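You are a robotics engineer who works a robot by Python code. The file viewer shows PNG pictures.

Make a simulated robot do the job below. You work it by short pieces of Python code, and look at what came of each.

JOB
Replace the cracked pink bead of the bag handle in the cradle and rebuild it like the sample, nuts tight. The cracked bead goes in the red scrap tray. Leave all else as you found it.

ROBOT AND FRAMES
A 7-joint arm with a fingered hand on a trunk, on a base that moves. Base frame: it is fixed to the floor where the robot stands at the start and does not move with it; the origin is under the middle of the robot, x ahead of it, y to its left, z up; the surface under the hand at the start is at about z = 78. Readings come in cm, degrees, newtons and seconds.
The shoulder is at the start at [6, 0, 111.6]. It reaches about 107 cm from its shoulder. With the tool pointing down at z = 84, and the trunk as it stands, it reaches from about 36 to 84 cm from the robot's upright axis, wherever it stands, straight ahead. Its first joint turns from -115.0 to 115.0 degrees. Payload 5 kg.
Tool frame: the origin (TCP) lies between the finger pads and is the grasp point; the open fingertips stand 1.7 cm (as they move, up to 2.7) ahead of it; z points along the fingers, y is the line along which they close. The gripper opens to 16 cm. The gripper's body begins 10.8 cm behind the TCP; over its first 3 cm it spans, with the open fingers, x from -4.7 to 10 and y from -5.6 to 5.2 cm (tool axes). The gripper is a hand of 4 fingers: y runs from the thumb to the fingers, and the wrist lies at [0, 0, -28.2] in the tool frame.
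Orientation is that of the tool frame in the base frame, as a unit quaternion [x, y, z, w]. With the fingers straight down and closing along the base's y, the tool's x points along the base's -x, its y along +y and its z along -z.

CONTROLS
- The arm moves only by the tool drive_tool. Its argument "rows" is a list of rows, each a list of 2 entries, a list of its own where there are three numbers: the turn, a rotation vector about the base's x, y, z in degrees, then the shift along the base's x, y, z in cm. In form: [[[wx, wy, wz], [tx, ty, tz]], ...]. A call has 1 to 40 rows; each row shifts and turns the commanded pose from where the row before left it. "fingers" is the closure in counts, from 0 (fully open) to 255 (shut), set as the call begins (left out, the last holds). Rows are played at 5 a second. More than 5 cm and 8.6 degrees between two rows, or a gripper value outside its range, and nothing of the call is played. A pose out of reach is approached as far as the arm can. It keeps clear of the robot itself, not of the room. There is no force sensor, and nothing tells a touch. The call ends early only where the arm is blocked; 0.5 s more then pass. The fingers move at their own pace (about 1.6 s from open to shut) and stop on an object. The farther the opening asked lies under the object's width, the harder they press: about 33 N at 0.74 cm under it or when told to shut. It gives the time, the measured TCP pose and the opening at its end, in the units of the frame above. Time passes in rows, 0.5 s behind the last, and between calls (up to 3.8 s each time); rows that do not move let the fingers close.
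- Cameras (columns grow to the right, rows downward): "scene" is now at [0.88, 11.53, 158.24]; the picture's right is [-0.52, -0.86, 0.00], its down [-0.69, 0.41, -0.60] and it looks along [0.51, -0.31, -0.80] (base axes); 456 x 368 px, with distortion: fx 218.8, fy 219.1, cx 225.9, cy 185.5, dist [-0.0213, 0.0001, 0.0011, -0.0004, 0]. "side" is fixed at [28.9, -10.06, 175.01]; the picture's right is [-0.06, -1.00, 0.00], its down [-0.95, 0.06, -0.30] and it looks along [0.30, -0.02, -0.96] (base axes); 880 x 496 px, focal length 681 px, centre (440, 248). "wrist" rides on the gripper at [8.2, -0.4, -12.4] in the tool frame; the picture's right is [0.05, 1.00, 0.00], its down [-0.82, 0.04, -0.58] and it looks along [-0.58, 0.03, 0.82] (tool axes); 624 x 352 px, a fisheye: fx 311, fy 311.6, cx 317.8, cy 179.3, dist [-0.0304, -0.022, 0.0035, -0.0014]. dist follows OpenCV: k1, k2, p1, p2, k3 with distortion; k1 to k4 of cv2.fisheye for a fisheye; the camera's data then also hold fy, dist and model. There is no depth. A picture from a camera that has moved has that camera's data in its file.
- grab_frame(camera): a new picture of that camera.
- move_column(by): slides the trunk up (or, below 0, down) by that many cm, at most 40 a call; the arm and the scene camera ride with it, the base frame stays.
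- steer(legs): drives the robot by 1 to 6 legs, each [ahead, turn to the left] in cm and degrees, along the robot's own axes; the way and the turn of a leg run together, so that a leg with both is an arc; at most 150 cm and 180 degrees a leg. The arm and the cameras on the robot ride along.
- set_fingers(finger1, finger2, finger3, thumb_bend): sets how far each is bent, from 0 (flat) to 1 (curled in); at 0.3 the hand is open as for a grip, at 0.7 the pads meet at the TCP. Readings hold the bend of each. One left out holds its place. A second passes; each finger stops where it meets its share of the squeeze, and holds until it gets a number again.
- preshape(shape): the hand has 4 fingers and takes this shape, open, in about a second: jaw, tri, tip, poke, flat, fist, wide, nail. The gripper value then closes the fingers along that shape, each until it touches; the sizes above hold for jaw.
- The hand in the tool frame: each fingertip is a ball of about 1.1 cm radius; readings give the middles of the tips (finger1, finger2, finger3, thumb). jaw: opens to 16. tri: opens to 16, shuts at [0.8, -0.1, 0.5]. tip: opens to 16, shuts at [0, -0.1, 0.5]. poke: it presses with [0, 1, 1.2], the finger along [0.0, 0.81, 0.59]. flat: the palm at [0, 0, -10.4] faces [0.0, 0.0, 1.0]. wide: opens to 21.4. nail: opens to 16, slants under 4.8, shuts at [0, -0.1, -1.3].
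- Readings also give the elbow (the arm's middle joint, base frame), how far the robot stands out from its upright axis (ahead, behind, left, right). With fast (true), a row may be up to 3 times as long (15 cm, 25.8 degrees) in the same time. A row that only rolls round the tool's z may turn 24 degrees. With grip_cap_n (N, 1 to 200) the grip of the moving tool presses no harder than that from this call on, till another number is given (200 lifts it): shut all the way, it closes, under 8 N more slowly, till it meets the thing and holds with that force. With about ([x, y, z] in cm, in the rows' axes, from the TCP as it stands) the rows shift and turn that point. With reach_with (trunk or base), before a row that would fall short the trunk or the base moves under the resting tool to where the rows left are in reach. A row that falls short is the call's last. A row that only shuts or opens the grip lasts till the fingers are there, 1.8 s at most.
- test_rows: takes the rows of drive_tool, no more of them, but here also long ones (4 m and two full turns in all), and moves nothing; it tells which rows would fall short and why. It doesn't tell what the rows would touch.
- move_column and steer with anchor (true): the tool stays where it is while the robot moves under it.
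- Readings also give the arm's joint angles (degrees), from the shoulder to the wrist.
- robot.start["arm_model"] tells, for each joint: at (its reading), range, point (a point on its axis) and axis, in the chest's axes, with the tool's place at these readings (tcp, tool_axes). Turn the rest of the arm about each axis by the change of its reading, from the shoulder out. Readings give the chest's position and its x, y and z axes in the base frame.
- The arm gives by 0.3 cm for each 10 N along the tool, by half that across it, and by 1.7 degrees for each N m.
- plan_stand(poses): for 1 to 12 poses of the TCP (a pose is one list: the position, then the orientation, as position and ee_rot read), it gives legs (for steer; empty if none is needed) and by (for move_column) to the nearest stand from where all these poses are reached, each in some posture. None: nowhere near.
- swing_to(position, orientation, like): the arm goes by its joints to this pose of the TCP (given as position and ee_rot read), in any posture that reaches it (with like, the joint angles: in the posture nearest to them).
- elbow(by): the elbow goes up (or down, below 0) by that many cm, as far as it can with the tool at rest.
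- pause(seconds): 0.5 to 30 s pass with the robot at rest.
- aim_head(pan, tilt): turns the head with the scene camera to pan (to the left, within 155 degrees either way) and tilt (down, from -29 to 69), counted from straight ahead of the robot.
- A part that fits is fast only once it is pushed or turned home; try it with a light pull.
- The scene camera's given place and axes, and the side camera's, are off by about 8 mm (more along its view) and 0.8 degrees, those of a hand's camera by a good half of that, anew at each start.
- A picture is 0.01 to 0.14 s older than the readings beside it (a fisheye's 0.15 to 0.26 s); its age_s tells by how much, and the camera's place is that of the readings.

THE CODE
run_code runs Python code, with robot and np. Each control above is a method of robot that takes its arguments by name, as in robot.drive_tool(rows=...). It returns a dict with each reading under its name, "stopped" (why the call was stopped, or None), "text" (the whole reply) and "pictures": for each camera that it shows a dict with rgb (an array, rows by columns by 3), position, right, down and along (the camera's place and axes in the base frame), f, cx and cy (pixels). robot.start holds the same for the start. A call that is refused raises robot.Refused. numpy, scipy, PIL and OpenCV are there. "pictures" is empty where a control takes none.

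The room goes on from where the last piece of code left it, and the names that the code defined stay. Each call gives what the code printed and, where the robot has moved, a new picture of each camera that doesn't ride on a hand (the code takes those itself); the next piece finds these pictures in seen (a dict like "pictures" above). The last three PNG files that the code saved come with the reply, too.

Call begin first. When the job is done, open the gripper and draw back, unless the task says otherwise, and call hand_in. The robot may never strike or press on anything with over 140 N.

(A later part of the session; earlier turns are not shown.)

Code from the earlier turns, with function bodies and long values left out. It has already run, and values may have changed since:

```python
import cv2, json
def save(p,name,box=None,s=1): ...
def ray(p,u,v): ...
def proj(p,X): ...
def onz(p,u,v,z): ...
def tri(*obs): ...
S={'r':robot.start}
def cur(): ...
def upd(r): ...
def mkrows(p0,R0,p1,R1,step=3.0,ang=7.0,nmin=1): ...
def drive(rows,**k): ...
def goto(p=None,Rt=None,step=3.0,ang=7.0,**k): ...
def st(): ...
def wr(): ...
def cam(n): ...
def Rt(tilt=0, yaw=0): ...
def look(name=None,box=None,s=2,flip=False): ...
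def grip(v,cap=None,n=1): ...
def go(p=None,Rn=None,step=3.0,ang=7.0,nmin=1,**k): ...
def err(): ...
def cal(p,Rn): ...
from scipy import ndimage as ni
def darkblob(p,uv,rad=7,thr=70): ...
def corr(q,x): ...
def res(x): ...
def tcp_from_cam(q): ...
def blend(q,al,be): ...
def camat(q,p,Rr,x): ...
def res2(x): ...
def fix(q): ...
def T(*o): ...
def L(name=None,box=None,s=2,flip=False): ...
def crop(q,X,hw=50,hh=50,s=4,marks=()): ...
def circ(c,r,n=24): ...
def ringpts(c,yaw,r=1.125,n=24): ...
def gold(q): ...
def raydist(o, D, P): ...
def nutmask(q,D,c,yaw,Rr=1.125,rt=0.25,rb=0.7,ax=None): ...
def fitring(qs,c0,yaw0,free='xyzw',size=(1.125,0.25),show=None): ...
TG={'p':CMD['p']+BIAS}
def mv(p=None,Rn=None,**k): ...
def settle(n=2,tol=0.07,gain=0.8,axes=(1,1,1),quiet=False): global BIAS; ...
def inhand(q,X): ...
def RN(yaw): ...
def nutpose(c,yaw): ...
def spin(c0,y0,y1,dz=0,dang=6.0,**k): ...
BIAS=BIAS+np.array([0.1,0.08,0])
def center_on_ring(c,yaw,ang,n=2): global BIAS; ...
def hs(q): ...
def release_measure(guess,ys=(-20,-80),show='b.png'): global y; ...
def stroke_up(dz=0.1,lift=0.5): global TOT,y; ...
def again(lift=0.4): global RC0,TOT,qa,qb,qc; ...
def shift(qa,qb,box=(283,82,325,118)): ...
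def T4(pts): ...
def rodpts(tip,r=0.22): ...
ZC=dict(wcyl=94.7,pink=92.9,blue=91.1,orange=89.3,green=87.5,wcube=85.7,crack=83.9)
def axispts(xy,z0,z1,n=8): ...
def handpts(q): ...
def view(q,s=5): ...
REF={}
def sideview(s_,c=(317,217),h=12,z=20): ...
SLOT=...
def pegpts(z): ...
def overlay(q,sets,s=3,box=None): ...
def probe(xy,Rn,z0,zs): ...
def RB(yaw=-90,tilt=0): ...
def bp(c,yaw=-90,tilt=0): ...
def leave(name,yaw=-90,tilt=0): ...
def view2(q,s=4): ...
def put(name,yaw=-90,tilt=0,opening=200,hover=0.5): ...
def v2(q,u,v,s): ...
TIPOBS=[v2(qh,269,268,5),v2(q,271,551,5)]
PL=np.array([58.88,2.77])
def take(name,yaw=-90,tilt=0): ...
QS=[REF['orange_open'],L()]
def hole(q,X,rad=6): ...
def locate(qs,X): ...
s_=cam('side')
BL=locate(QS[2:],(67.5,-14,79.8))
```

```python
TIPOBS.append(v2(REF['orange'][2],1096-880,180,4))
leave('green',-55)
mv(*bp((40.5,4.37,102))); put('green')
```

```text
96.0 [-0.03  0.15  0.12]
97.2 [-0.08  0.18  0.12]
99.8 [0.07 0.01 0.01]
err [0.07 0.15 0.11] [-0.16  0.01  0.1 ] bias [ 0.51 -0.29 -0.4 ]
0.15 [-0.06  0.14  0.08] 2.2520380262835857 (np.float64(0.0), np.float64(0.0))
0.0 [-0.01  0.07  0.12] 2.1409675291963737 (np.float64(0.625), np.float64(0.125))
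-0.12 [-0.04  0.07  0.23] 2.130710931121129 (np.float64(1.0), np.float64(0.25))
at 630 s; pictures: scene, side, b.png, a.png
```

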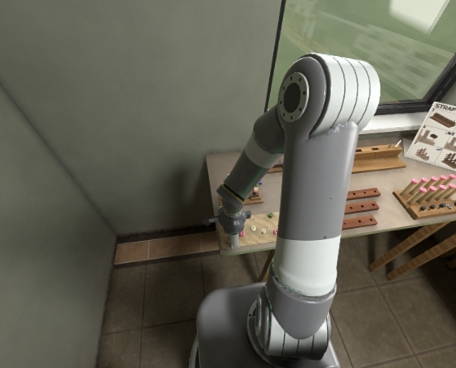

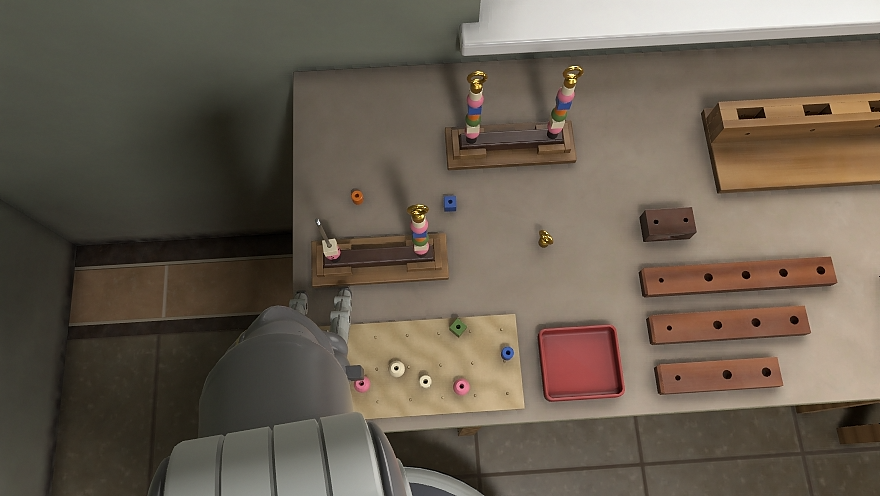

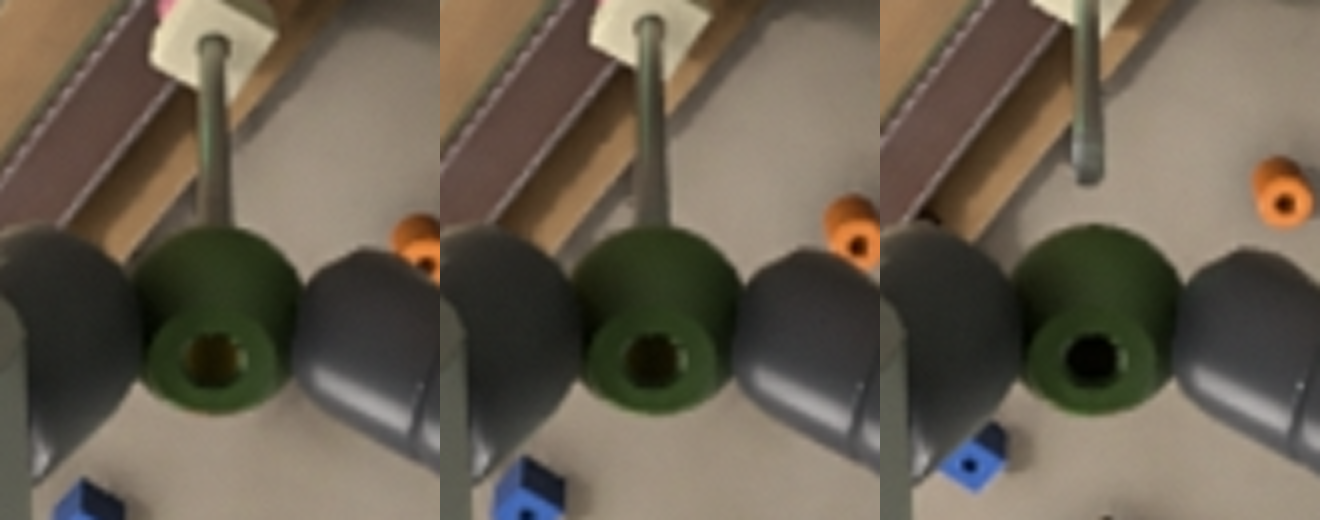

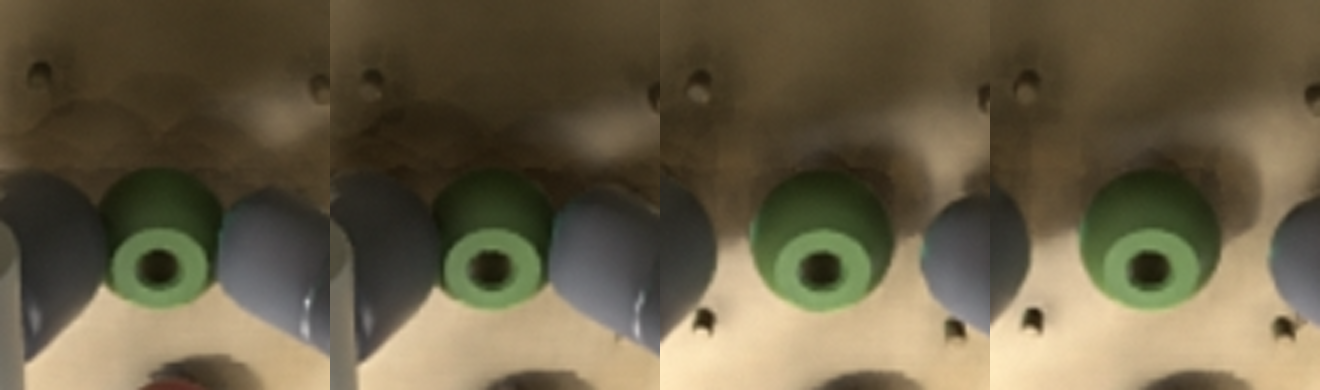

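```python
TIPOBS.append(v2(REF['green'][2],1088-880,175,4)); print(tri(*TIPOBS)); print([onz(*o,96.8) for o in TIPOBS])
mv(TG['p']+[0,0,3],step=1)
q=REF['green'][0]
C=[onz(*v2(q,u,v,4),86.7)[:2] for u,v in ((151,62),(233,102),(276,35))]
print(C,np.degrees(np.arctan2(*(C[1]-C[0])[::-1])),np.degrees(np.arctan2(*(C[2]-C[1])[::-1])))
mv(*bp((40.5,4.37,101))); mv(*bp((*PL,100),-90,14)); mv(*bp((*PL,89.5),-90,14),step=1.5); q=settle(n=1)
save(q,'a.png',None,2)
```

```text
(array([58.78,  2.76, 96.95]), [0.04, 0.07, 0.09, 0.11, 0.03])
[array([58.82,  2.66, 96.8 ]), array([58.9 ,  2.72, 96.8 ]), array([58.91,  2.68, 96.8 ]), array([58.71,  2.7 , 96.8 ]), array([58.81,  2.73, 96.8 ])]
[array([58.14,  1.83]), array([59.91,  2.13]), array([59.69,  3.74])] 9.645040138537947 97.71601351267276
err [ 0.01  0.04 -0.01] [-0.02  0.09  0.08] bias [ 0.47 -0.14 -0.26]
at 638 s; pictures: scene, side, a.png
```

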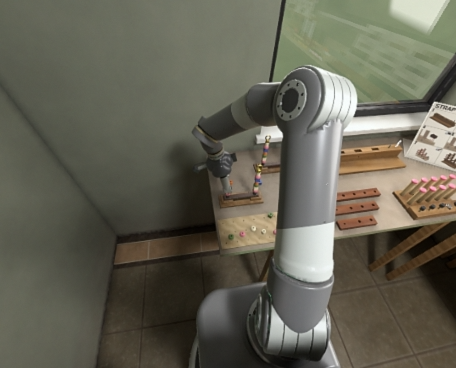

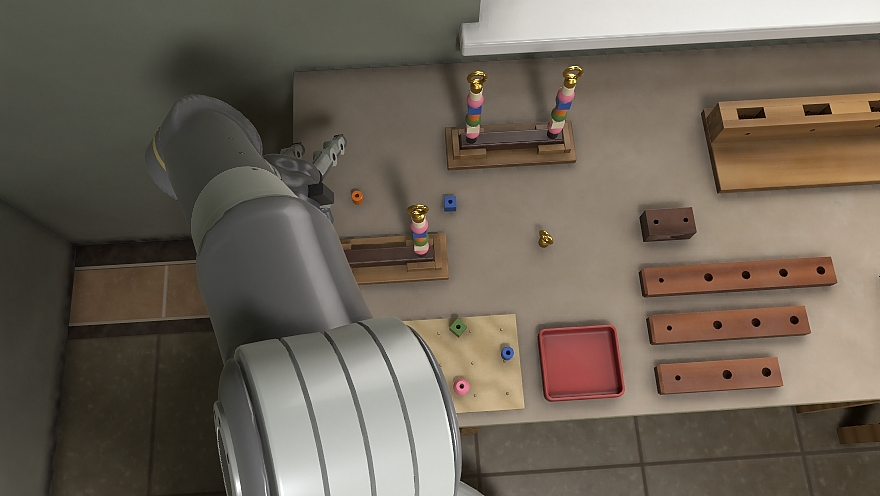

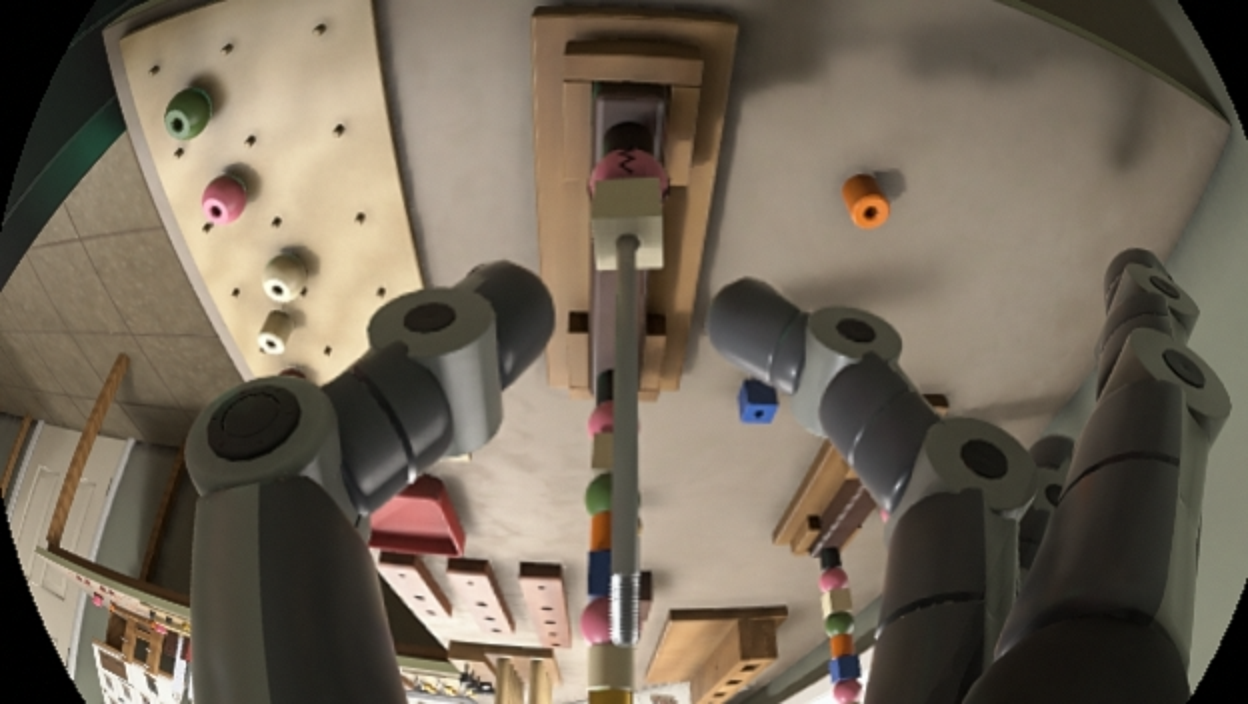

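```python
PL=np.array([58.85,2.74]); ZC['wcube']+=0.08
ok=take('wcube',-86,14)
```

```text
err [-0.    0.01  0.04] [-0.14  0.13 -0.36] bias [ 0.47 -0.14 -0.26]
1.55 [[3.06, 9.53, 0.4], [-0.02, 1.84, 0.65], [-2.92, 9.48, 0.39], [-0.01, -1.95, 0.4]]
slip (np.float64(-0.25), np.float64(-0.125))
at 645 s; pictures: scene, side, c.png
```

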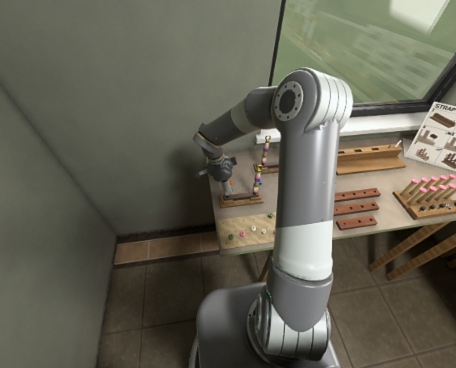

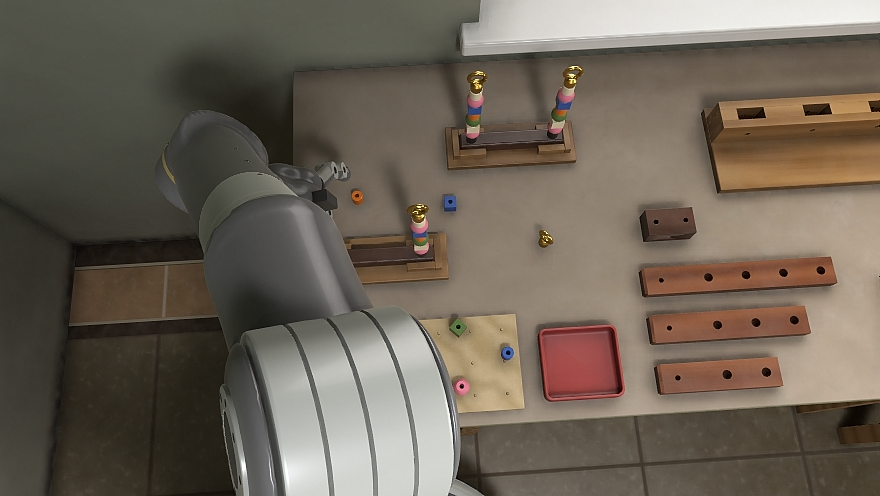

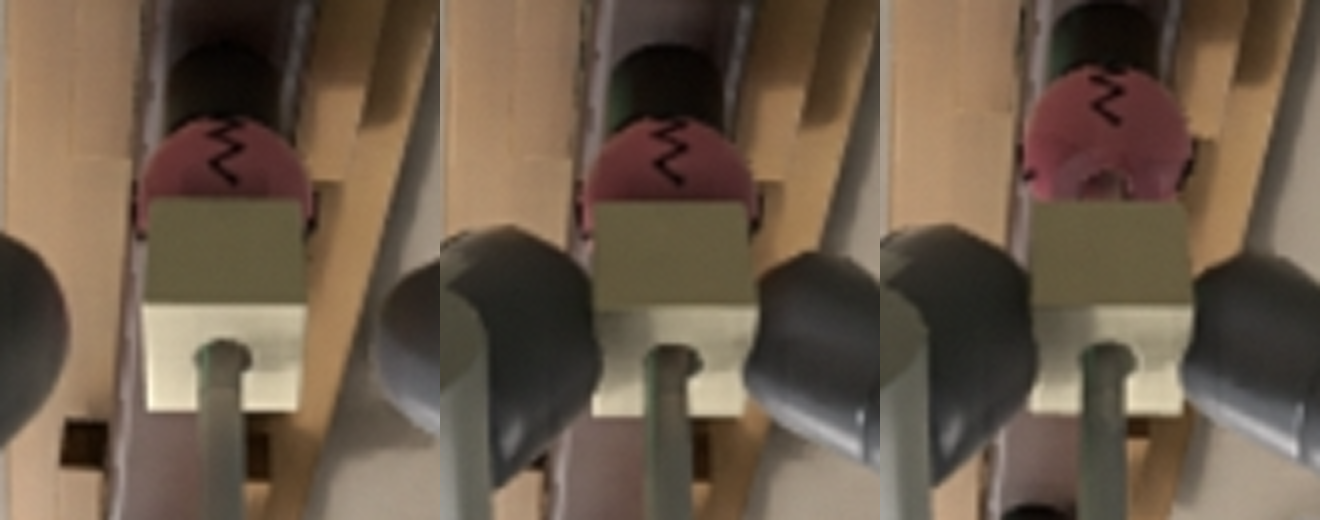

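```python
leave('wcube',-86,14)
SLOT['wcube']=(69.3,4.5,78.0)
mv(*bp((69.3,4.5,102),-45,14)); put('wcube',-45,14)
```

```text
96.0 [ 0.04 -0.07 -0.1 ]
97.2 [ 0.07 -0.05 -0.04]
99.8 [ 0.08 -0.06 -0.16]
err [-0.07 -0.05  0.04] [-0.17 -0.18 -0.05] bias [ 0.49 -0.13 -0.34]
0.15 [-0.09 -0.03 -0.07] 2.0874196055698064 (np.float64(0.0), np.float64(0.0))
0.0 [-0.03 -0.06  0.03] 2.0344259177263524 (np.float64(0.0), np.float64(0.0))
-0.12 [-0.04 -0.17  0.16] 2.045084904373951 (np.float64(0.625), np.float64(0.125))
at 664 s; pictures: scene, side, b.png, a.png
```

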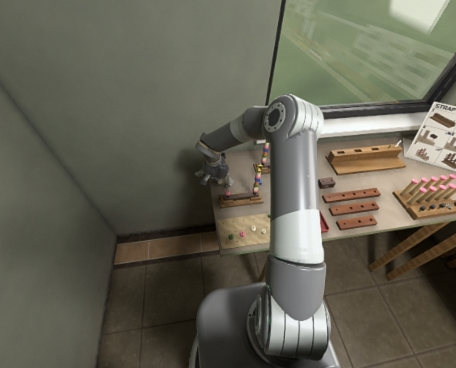

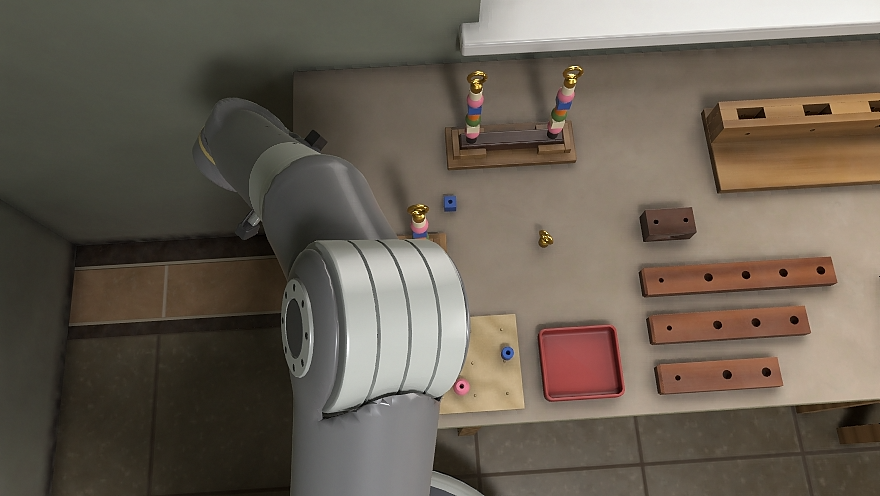

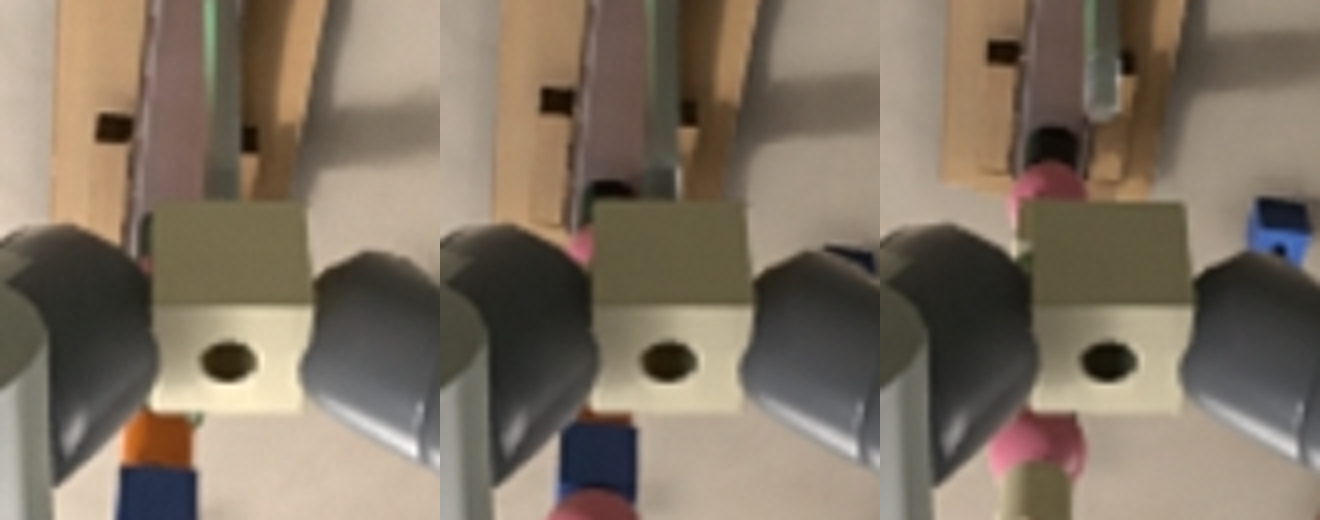

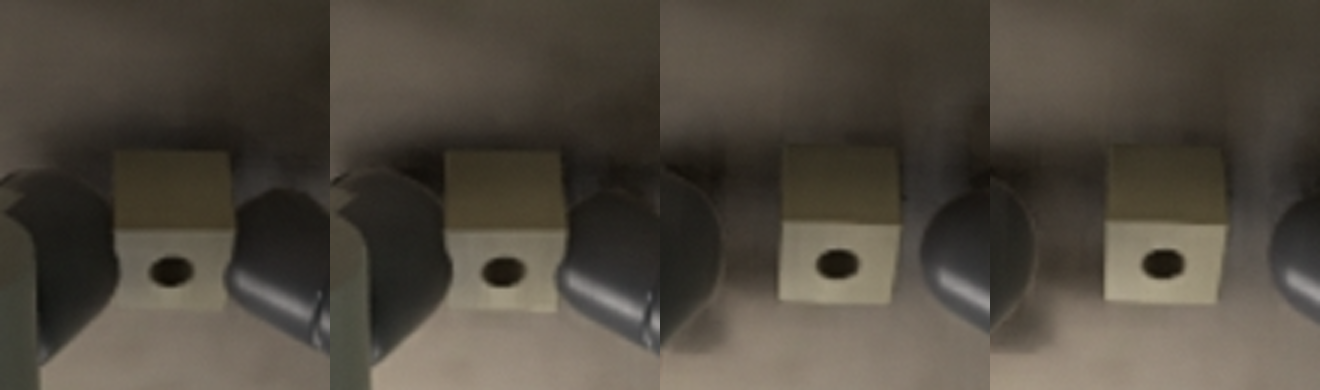

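```python
mv(TG['p']+[0,0,3],step=1); mv(*bp((69.3,4.5,101),-45,14)); mv(*bp((*PL,100),-90,33)); mv(*bp((*PL,90),-90,33),step=2)
ZC['crack']=83.75
ok=take('crack',-90,33); save(REF['crack_take'][2],'a.png',None,2)
```

```text
err [-0.04  0.03 -0.02] [-0.06 -0.2  -0.07] bias [ 0.53 -0.17 -0.33]
1.52 [[3.02, 9.47, 0.52], [-0.03, 1.83, 0.73], [-2.96, 9.46, 0.35], [-0.06, -2.23, 0.4]]
slip (np.float64(0.0), np.float64(-0.125))
at 678 s; pictures: scene, side, c.png, a.png
```

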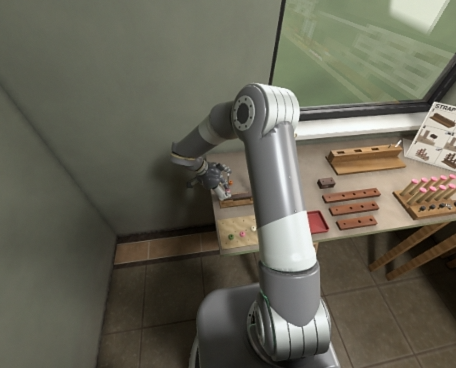

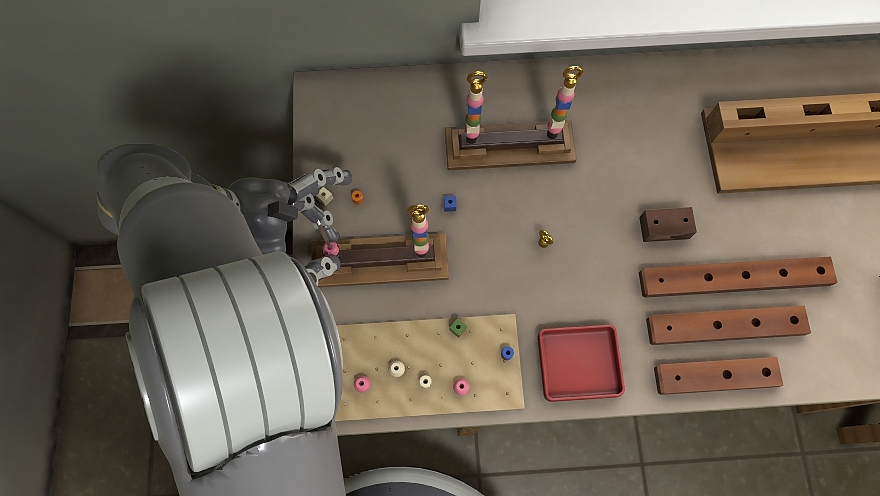

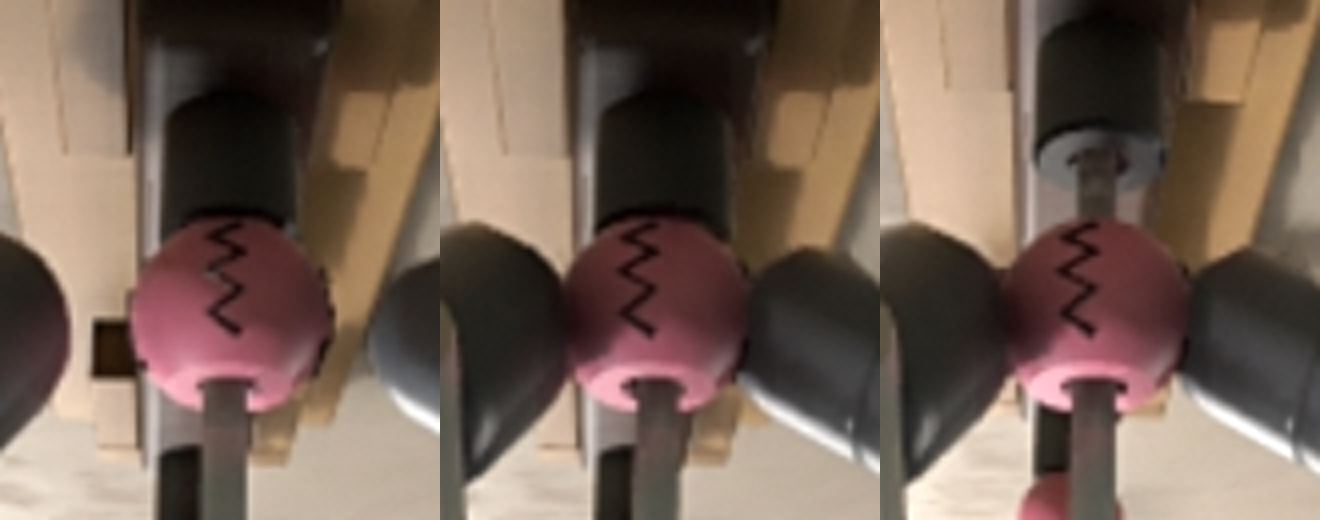

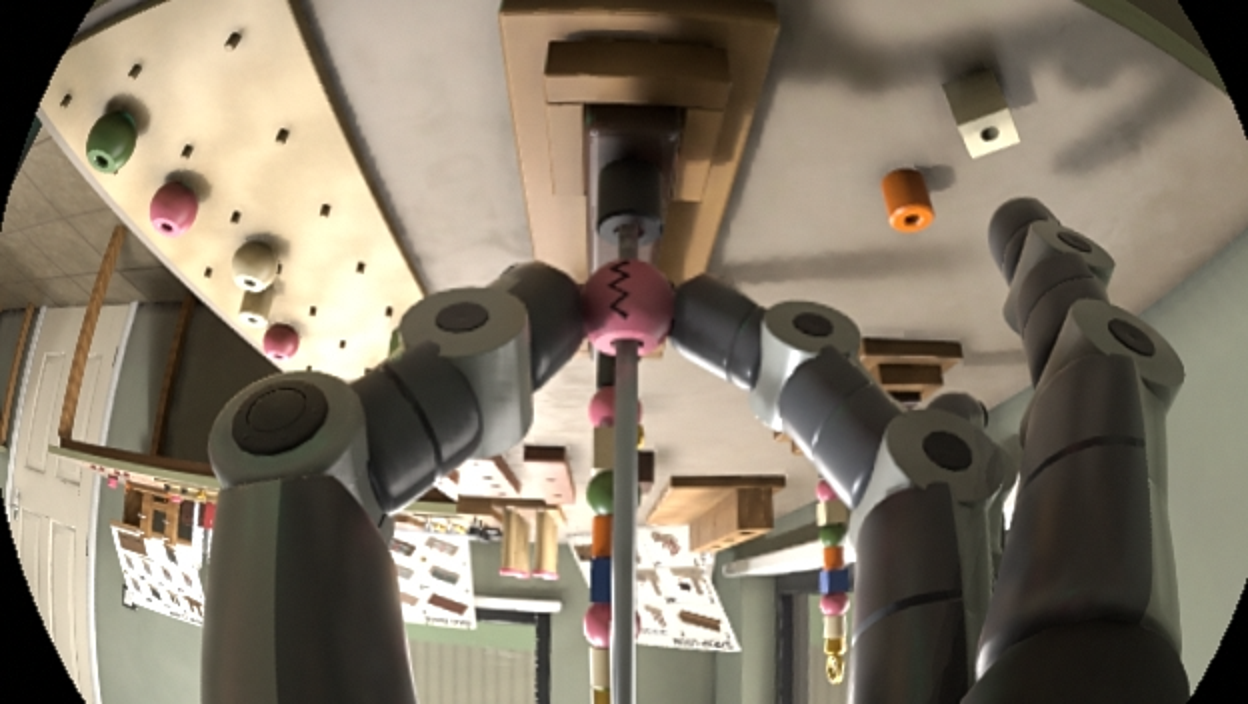

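```python
leave('crack',-90,33)
mv(*bp((42,2,102),-90,15)); mv(*bp((41.8,-31,100),-90,8)); mv(*bp((41.8,-31,84),-90,8)); q=settle(n=1); st()
save(q,'a.png',None,2)
```

```text
96.0 [ 0.02  0.11 -0.04]
97.2 [ 0.01  0.04 -0.01]
99.8 [-0.08  0.14  0.14]
err [-0.04  0.05 -0.  ] [-0.03 -0.14  0.14] bias [ 0.53 -0.17 -0.33]
t 691.5 pos [41.75, -30.93, 84.49] rot [0.704, 0.707, -0.042, 0.057] w 1.62 J [44.2, 27.1, 7.6, 122.8, -29.0, 30.0, -26.6] elb [21.46, -14.36, 144.11]
at 691 s; pictures: scene, side, b.png, a.png
```

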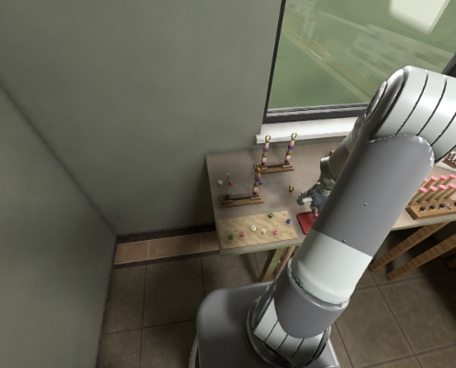

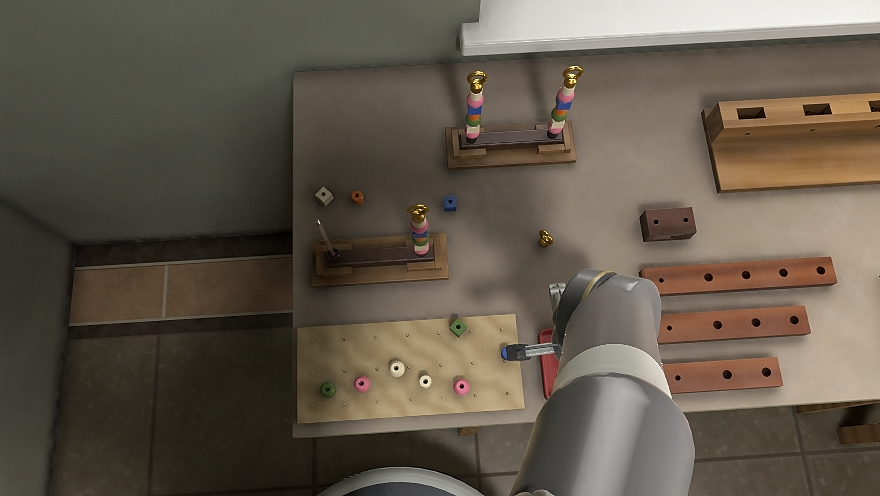

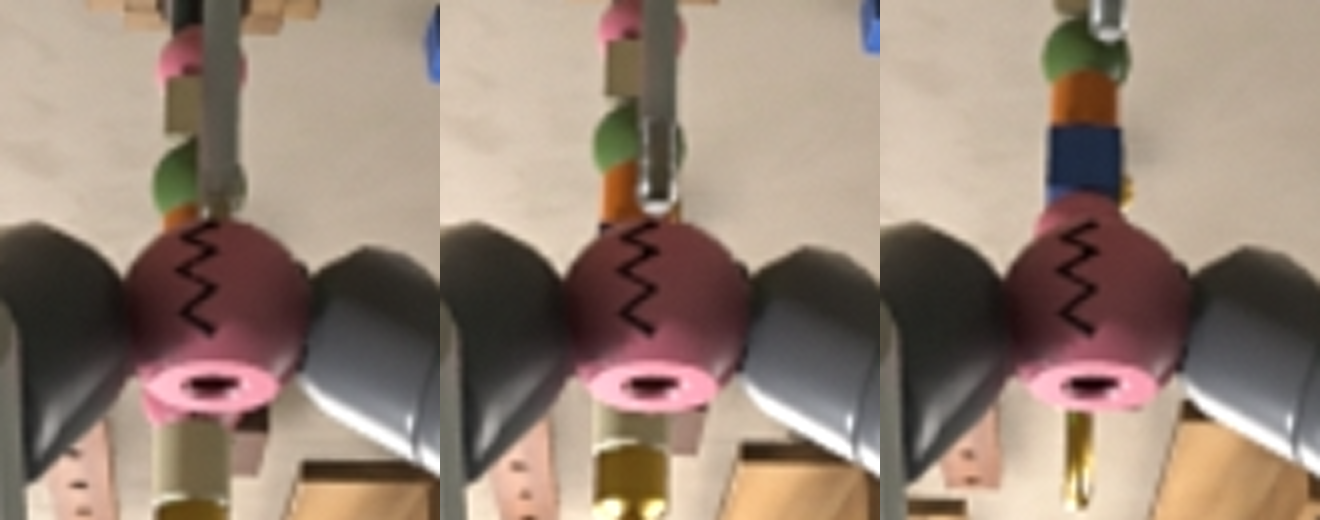

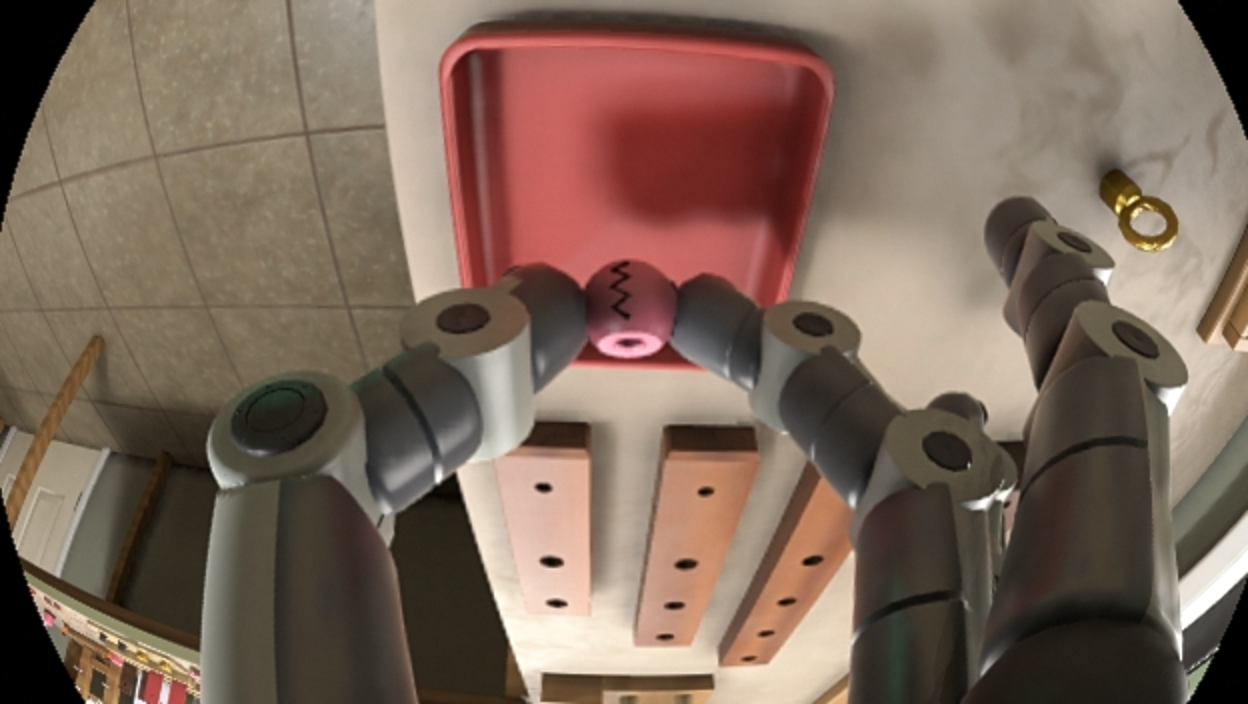

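```python
for z in (81.2,80.6,80.2):
    mv(*bp((42.1,-31,z),-90,8),step=1); q=L(); e=q['p']-TG['p']; print(z,e)
    if e[2]>0.2: break
grip(210,None,3); upd(robot.pause(seconds=1)); qa=L()
mv(TG['p']+[0,0,7],step=1.5); upd(robot.pause(seconds=1)); q=L()
save(np.vstack([qa['rgb'],q['rgb']]),'a.png',None,1.5)
```

```text
81.2 [-0.11  0.   -0.03]
80.6 [-0.15  0.01  0.05]
80.2 [-0.07  0.03  0.08]
at 701 s; pictures: scene, side, a.png
```

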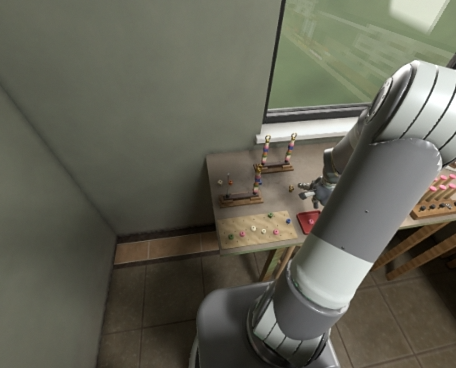

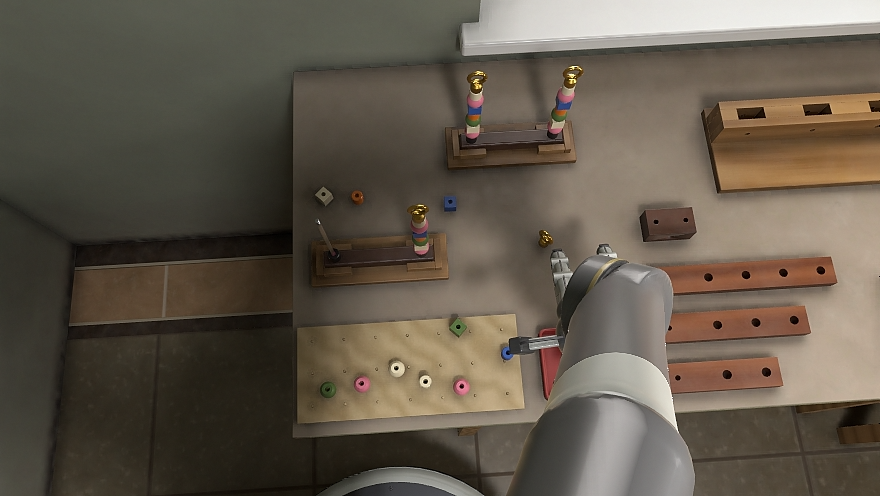

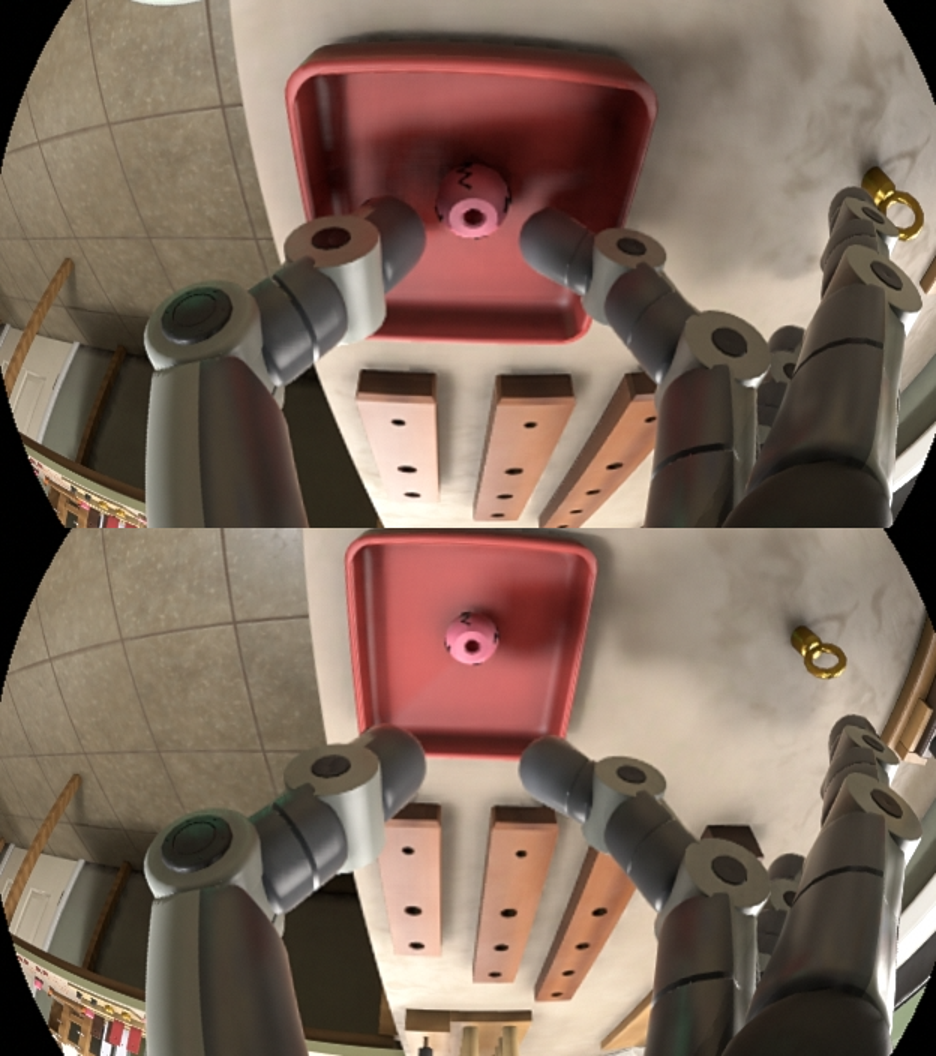

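```python
def approach(name,xy,zs,yaw=-90,opening=200,top=1.83):
    global BIAS
    X=np.array([*xy,zs+top]); grip(opening,None,1)
    mv(*bp((*xy,zs+1.5+4),yaw)); q=settle(n=1,quiet=True); b=hole(q,X,12); X=onz(q,*b,zs+top); print('seen at',X); qa=q
    mv(*bp((*X[:2],zs+1.5+0.5),yaw),step=1.5); q=settle(n=1,quiet=True)
    mv(*bp((*X[:2],zs+1.52),yaw),step=0.3)
    for i in range(4):
        q=L(); b=hole(q,X,8); Y=onz(q,*b,zs+top); e=Y-(q['p']+q['R'].apply([0,-0.03,0])); ez=q['p'][2]-TG['p'][2]
        print(' off',e[:2],'z',q['p'][2]-zs)
        if np.abs(e[:2]).max()<0.06 or i==3: break
        BIAS=BIAS-0.8*np.array([e[0],e[1],0]); mv()
    print('tri',tri((qa,*hole(qa,X,8)),(q,*b)))
    REF[name+'_pre']=q; return q
mv(*bp((40,-16,90),-90,0)); q=approach('new',(39.5,-14.0),78.45)
save(np.hstack([view2(q,5),view2(REF['pink_open'],5)]),'a.png'); save(q,'b.png',None,2)
```

```text
seen at [ 39.52 -14.05  80.28]
 off [0.02 0.06] z 2.0339638155567314
tri (array([ 39.56, -14.33,  79.69]), [0.02, 0.02])
at 710 s; pictures: scene, side, a.png, b.png
```

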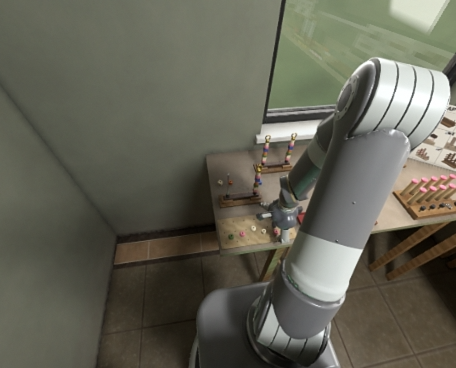

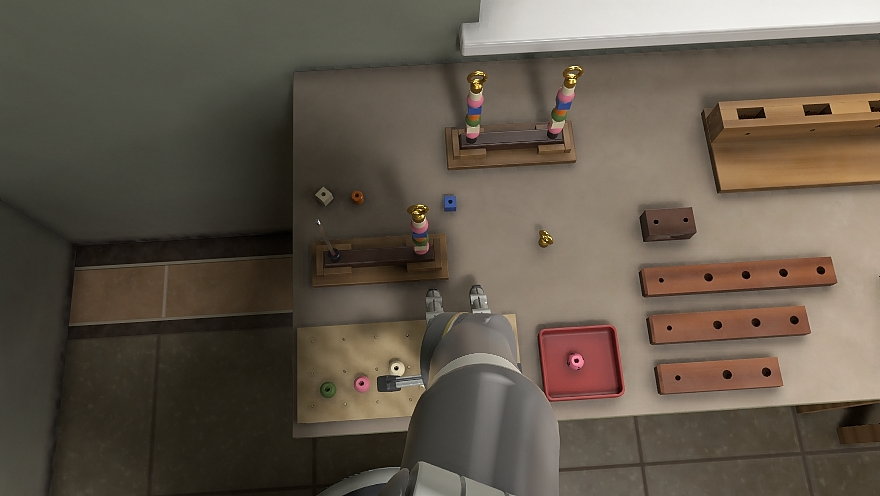

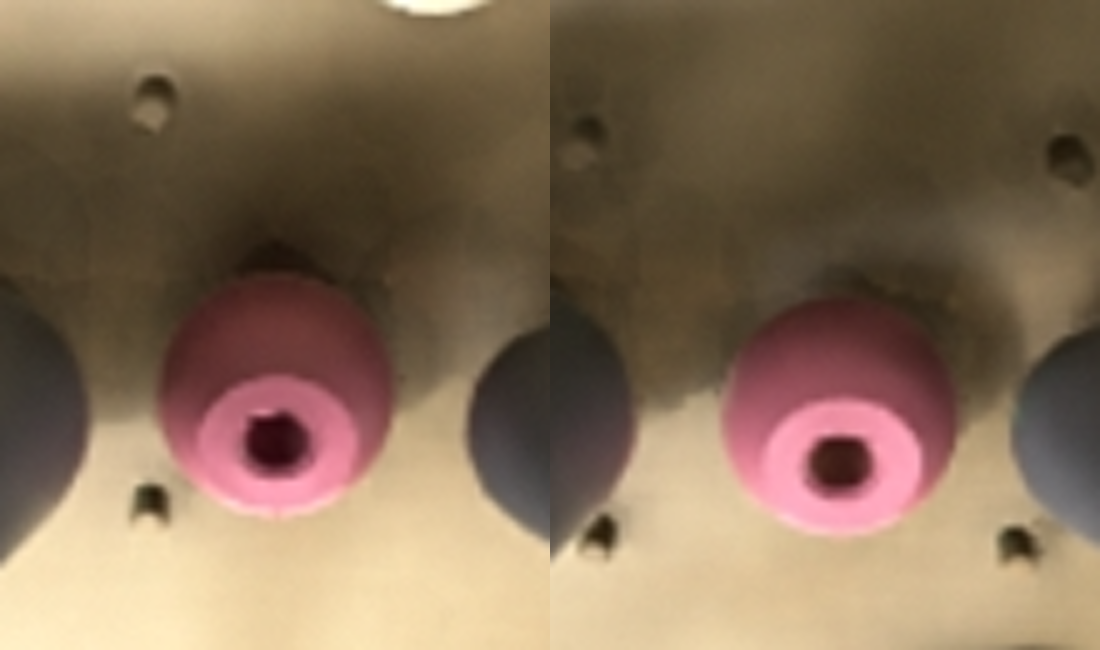

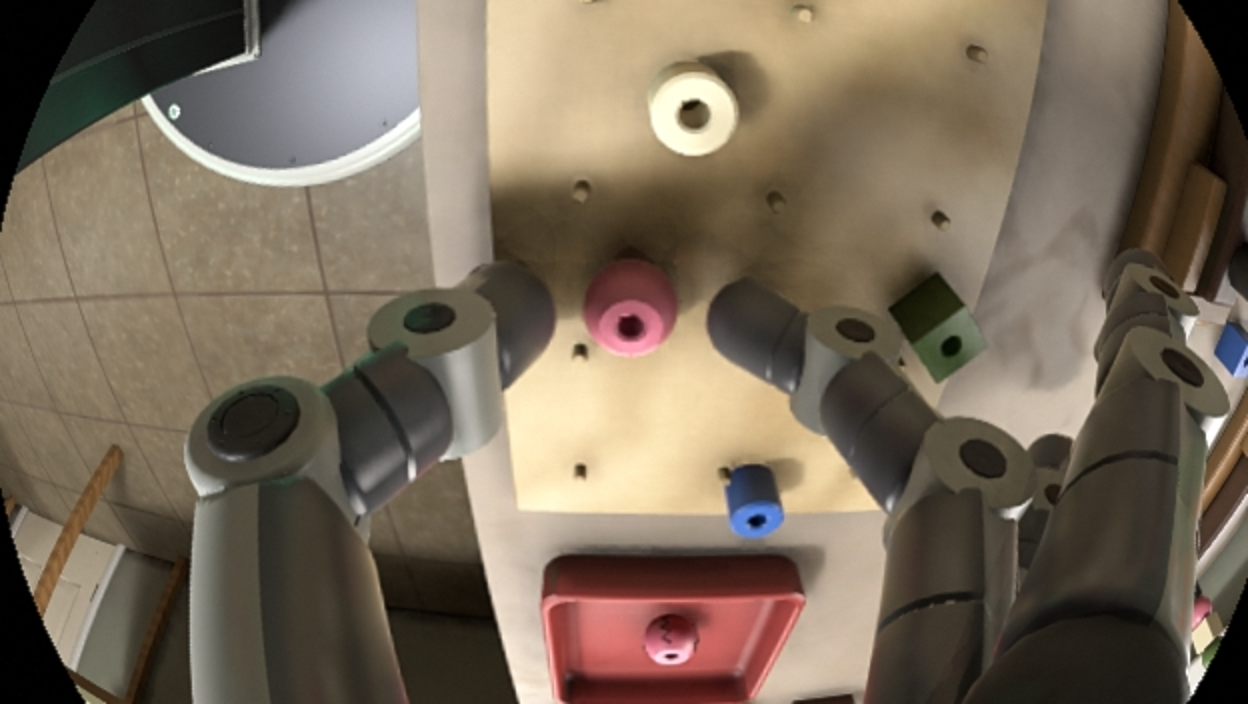

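```python
def pick(name):
    q0=REF[name+'_pre']
    r=grip(255,6,8); q1=L(); r=S['r']; print(r['gripper_width'],r['fingertips'],q1['p']-TG['p'])
    mv(TG['p']+[0,0,1.6],step=0.4); q2=L(); print(S['r']['gripper_width'])
    for q in (q0,q1,q2): print(hole(q,q['p']+[0,0,-0.2],8),end=' ')
    save(np.hstack([view2(q0),view2(q1),view2(q2)]),'c.png'); REF[name+'_pick']=(q0,q1,q2)
pick('new')
```

```text
1.68 [[2.96, 9.89, 0.31], [-0.03, 1.77, 0.62], [-3.0, 9.89, 0.33], [0.03, -2.16, 0.43]] [0.04 0.04 0.03]
1.62
[314.79 162.97] [314.06 164.28] [314.45 162.22]
at 715 s; pictures: scene, side, c.png
```

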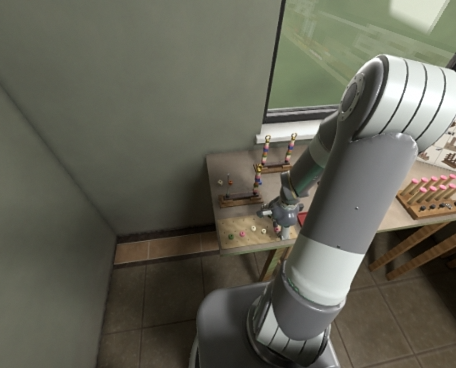

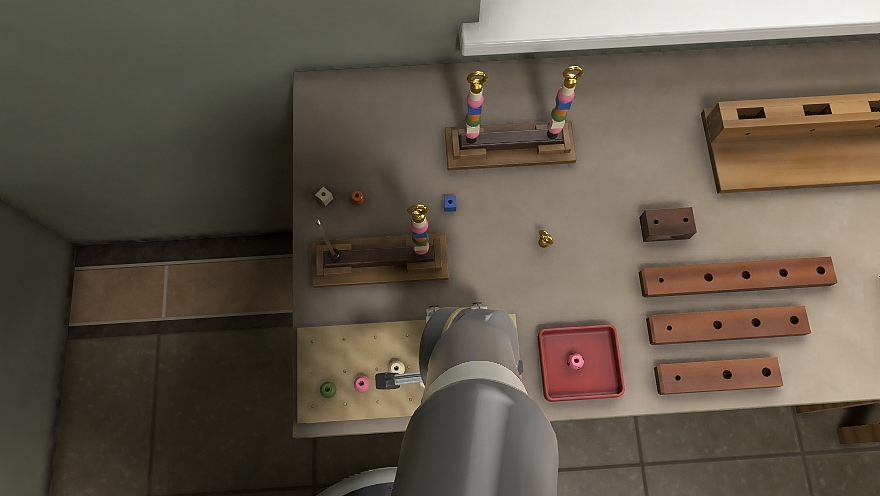

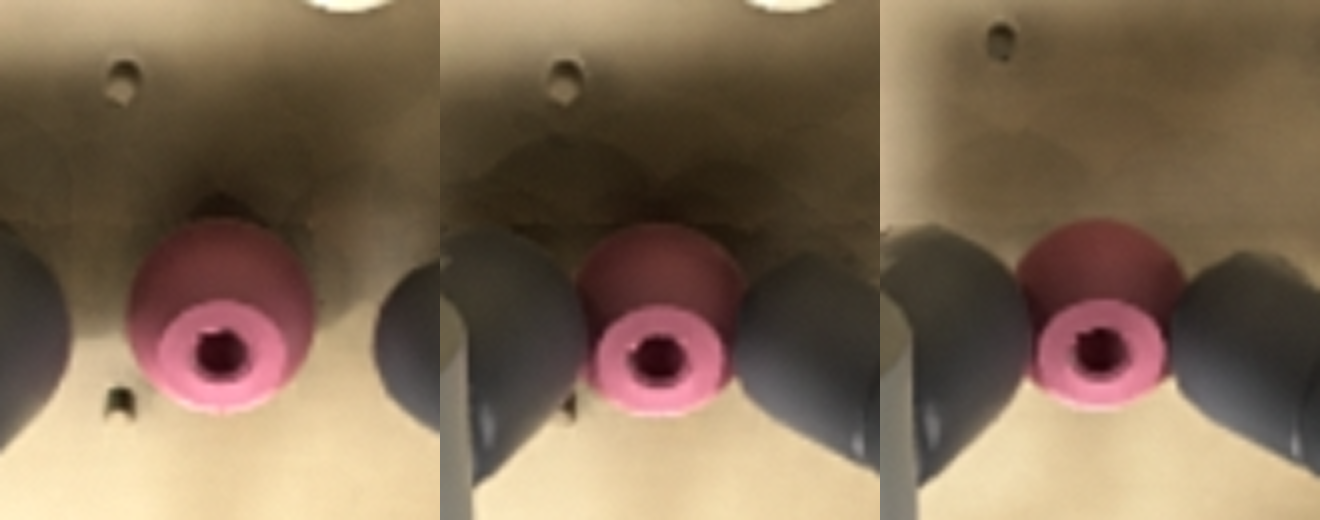

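```python
TIPZ=96.85
def findtip(q,pred=None):
    uv=proj(q,(*PL,TIPZ)) if pred is None else pred
    u,v=int(round(uv[0])),int(round(uv[1])); s=8
    sub=cv2.resize(q['rgb'][v-22:v+12,u-14:u+15].astype(np.float32),None,fx=s,fy=s,interpolation=cv2.INTER_CUBIC)
    bg=np.median(sub[(22+6)*s:(22+10)*s].reshape(-1,3),0)
    d=np.clip(np.linalg.norm(sub-bg,axis=2)/45,0,1)
    rp=0.25*311/np.linalg.norm(q['position']-np.array([*PL,TIPZ]))*s
    n=int(rp*2.2); jj,ii=np.mgrid[-n:n+1,-n:n+1]
    dist=np.where(jj>0,np.hypot(jj/0.9,ii),np.abs(ii)); tpl=(dist<rp).astype(np.float32)
    m=cv2.matchTemplate(d.astype(np.float32),tpl,cv2.TM_SQDIFF); j,i=np.unravel_index(m.argmin(),m.shape)
    return np.array([u-14+(i+n+0.5)/s-0.5,v-22+(j+n+0.5)/s-0.5])
def ipt(q,uv,ztool):
    o,d=ray(q,*uv); o=inhand(q,o); d=q['R'].inv().apply(d); return o+d*(ztool-o[2])/d[2]
def mark(q,pts,s=5):
    im=view2(q,s)
    for p in pts:
        t=(np.array(p)-[260,75]+0.5)*s-0.5; cv2.circle(im,(int(round(t[0])),int(round(t[1]))),2,(255,0,0),-1)
    return im
ims=[]
for n,zt in (('blue',0.1),('orange',0.1),('green',0.25)):
    q=REF[n][2]; t=findtip(q); b=hole(q,q['p']+[0,0,-0.2],8); Tp=onz(q,*t,TIPZ); B=q['p']+q['R'].apply(ipt(q,b,zt))
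    print(n,t,b,Tp,B,q['R'].inv().apply(np.r_[(Tp-B)[:2],0])); ims.append(mark(q,[t,b],3))
mv(TG['p']+[0,0,4],step=1.5); mv(*bp((41,-5,103),-80)); mv(*bp((*PL,103),-55)); mv(*bp((*PL,99.8+1.52),-55),step=1); q=settle(n=1)
t=findtip(q); b=hole(q,q['p']+[0,0,-0.2],8); Tp=onz(q,*t,TIPZ); B=q['p']+q['R'].apply(ipt(q,b,0.3)); print(t,b,Tp,B,q['R'].inv().apply(np.r_[(Tp-B)[:2],0]))
ims.append(mark(q,[t,b],3)); save(np.hstack(ims),'a.png')
```

```text
blue [314.56 118.81] [315.18 166.32] [58.9   2.72 96.85] [ 58.96   2.63 101.69] [0.11 0.01 0.  ]
orange [313.81 119.69] [313.26 166.54] [58.7   2.72 96.85] [ 58.71   2.64 101.7 ] [0.07 0.04 0.  ]
green [311.94 118.69] [312.39 164.7 ] [58.82  2.74 96.85] [ 58.89   2.66 101.58] [ 0.11 -0.   -0.  ]
err [ 0.03 -0.06 -0.03] [-0.17  0.09 -0.18] bias [ 0.47 -0.15 -0.35]
[315.06 118.44] [315.79 162.97] [58.86  2.76 96.85] [ 58.9    2.69 101.49] [0.08 0.01 0.  ]
at 722 s; pictures: scene, side, a.png
```

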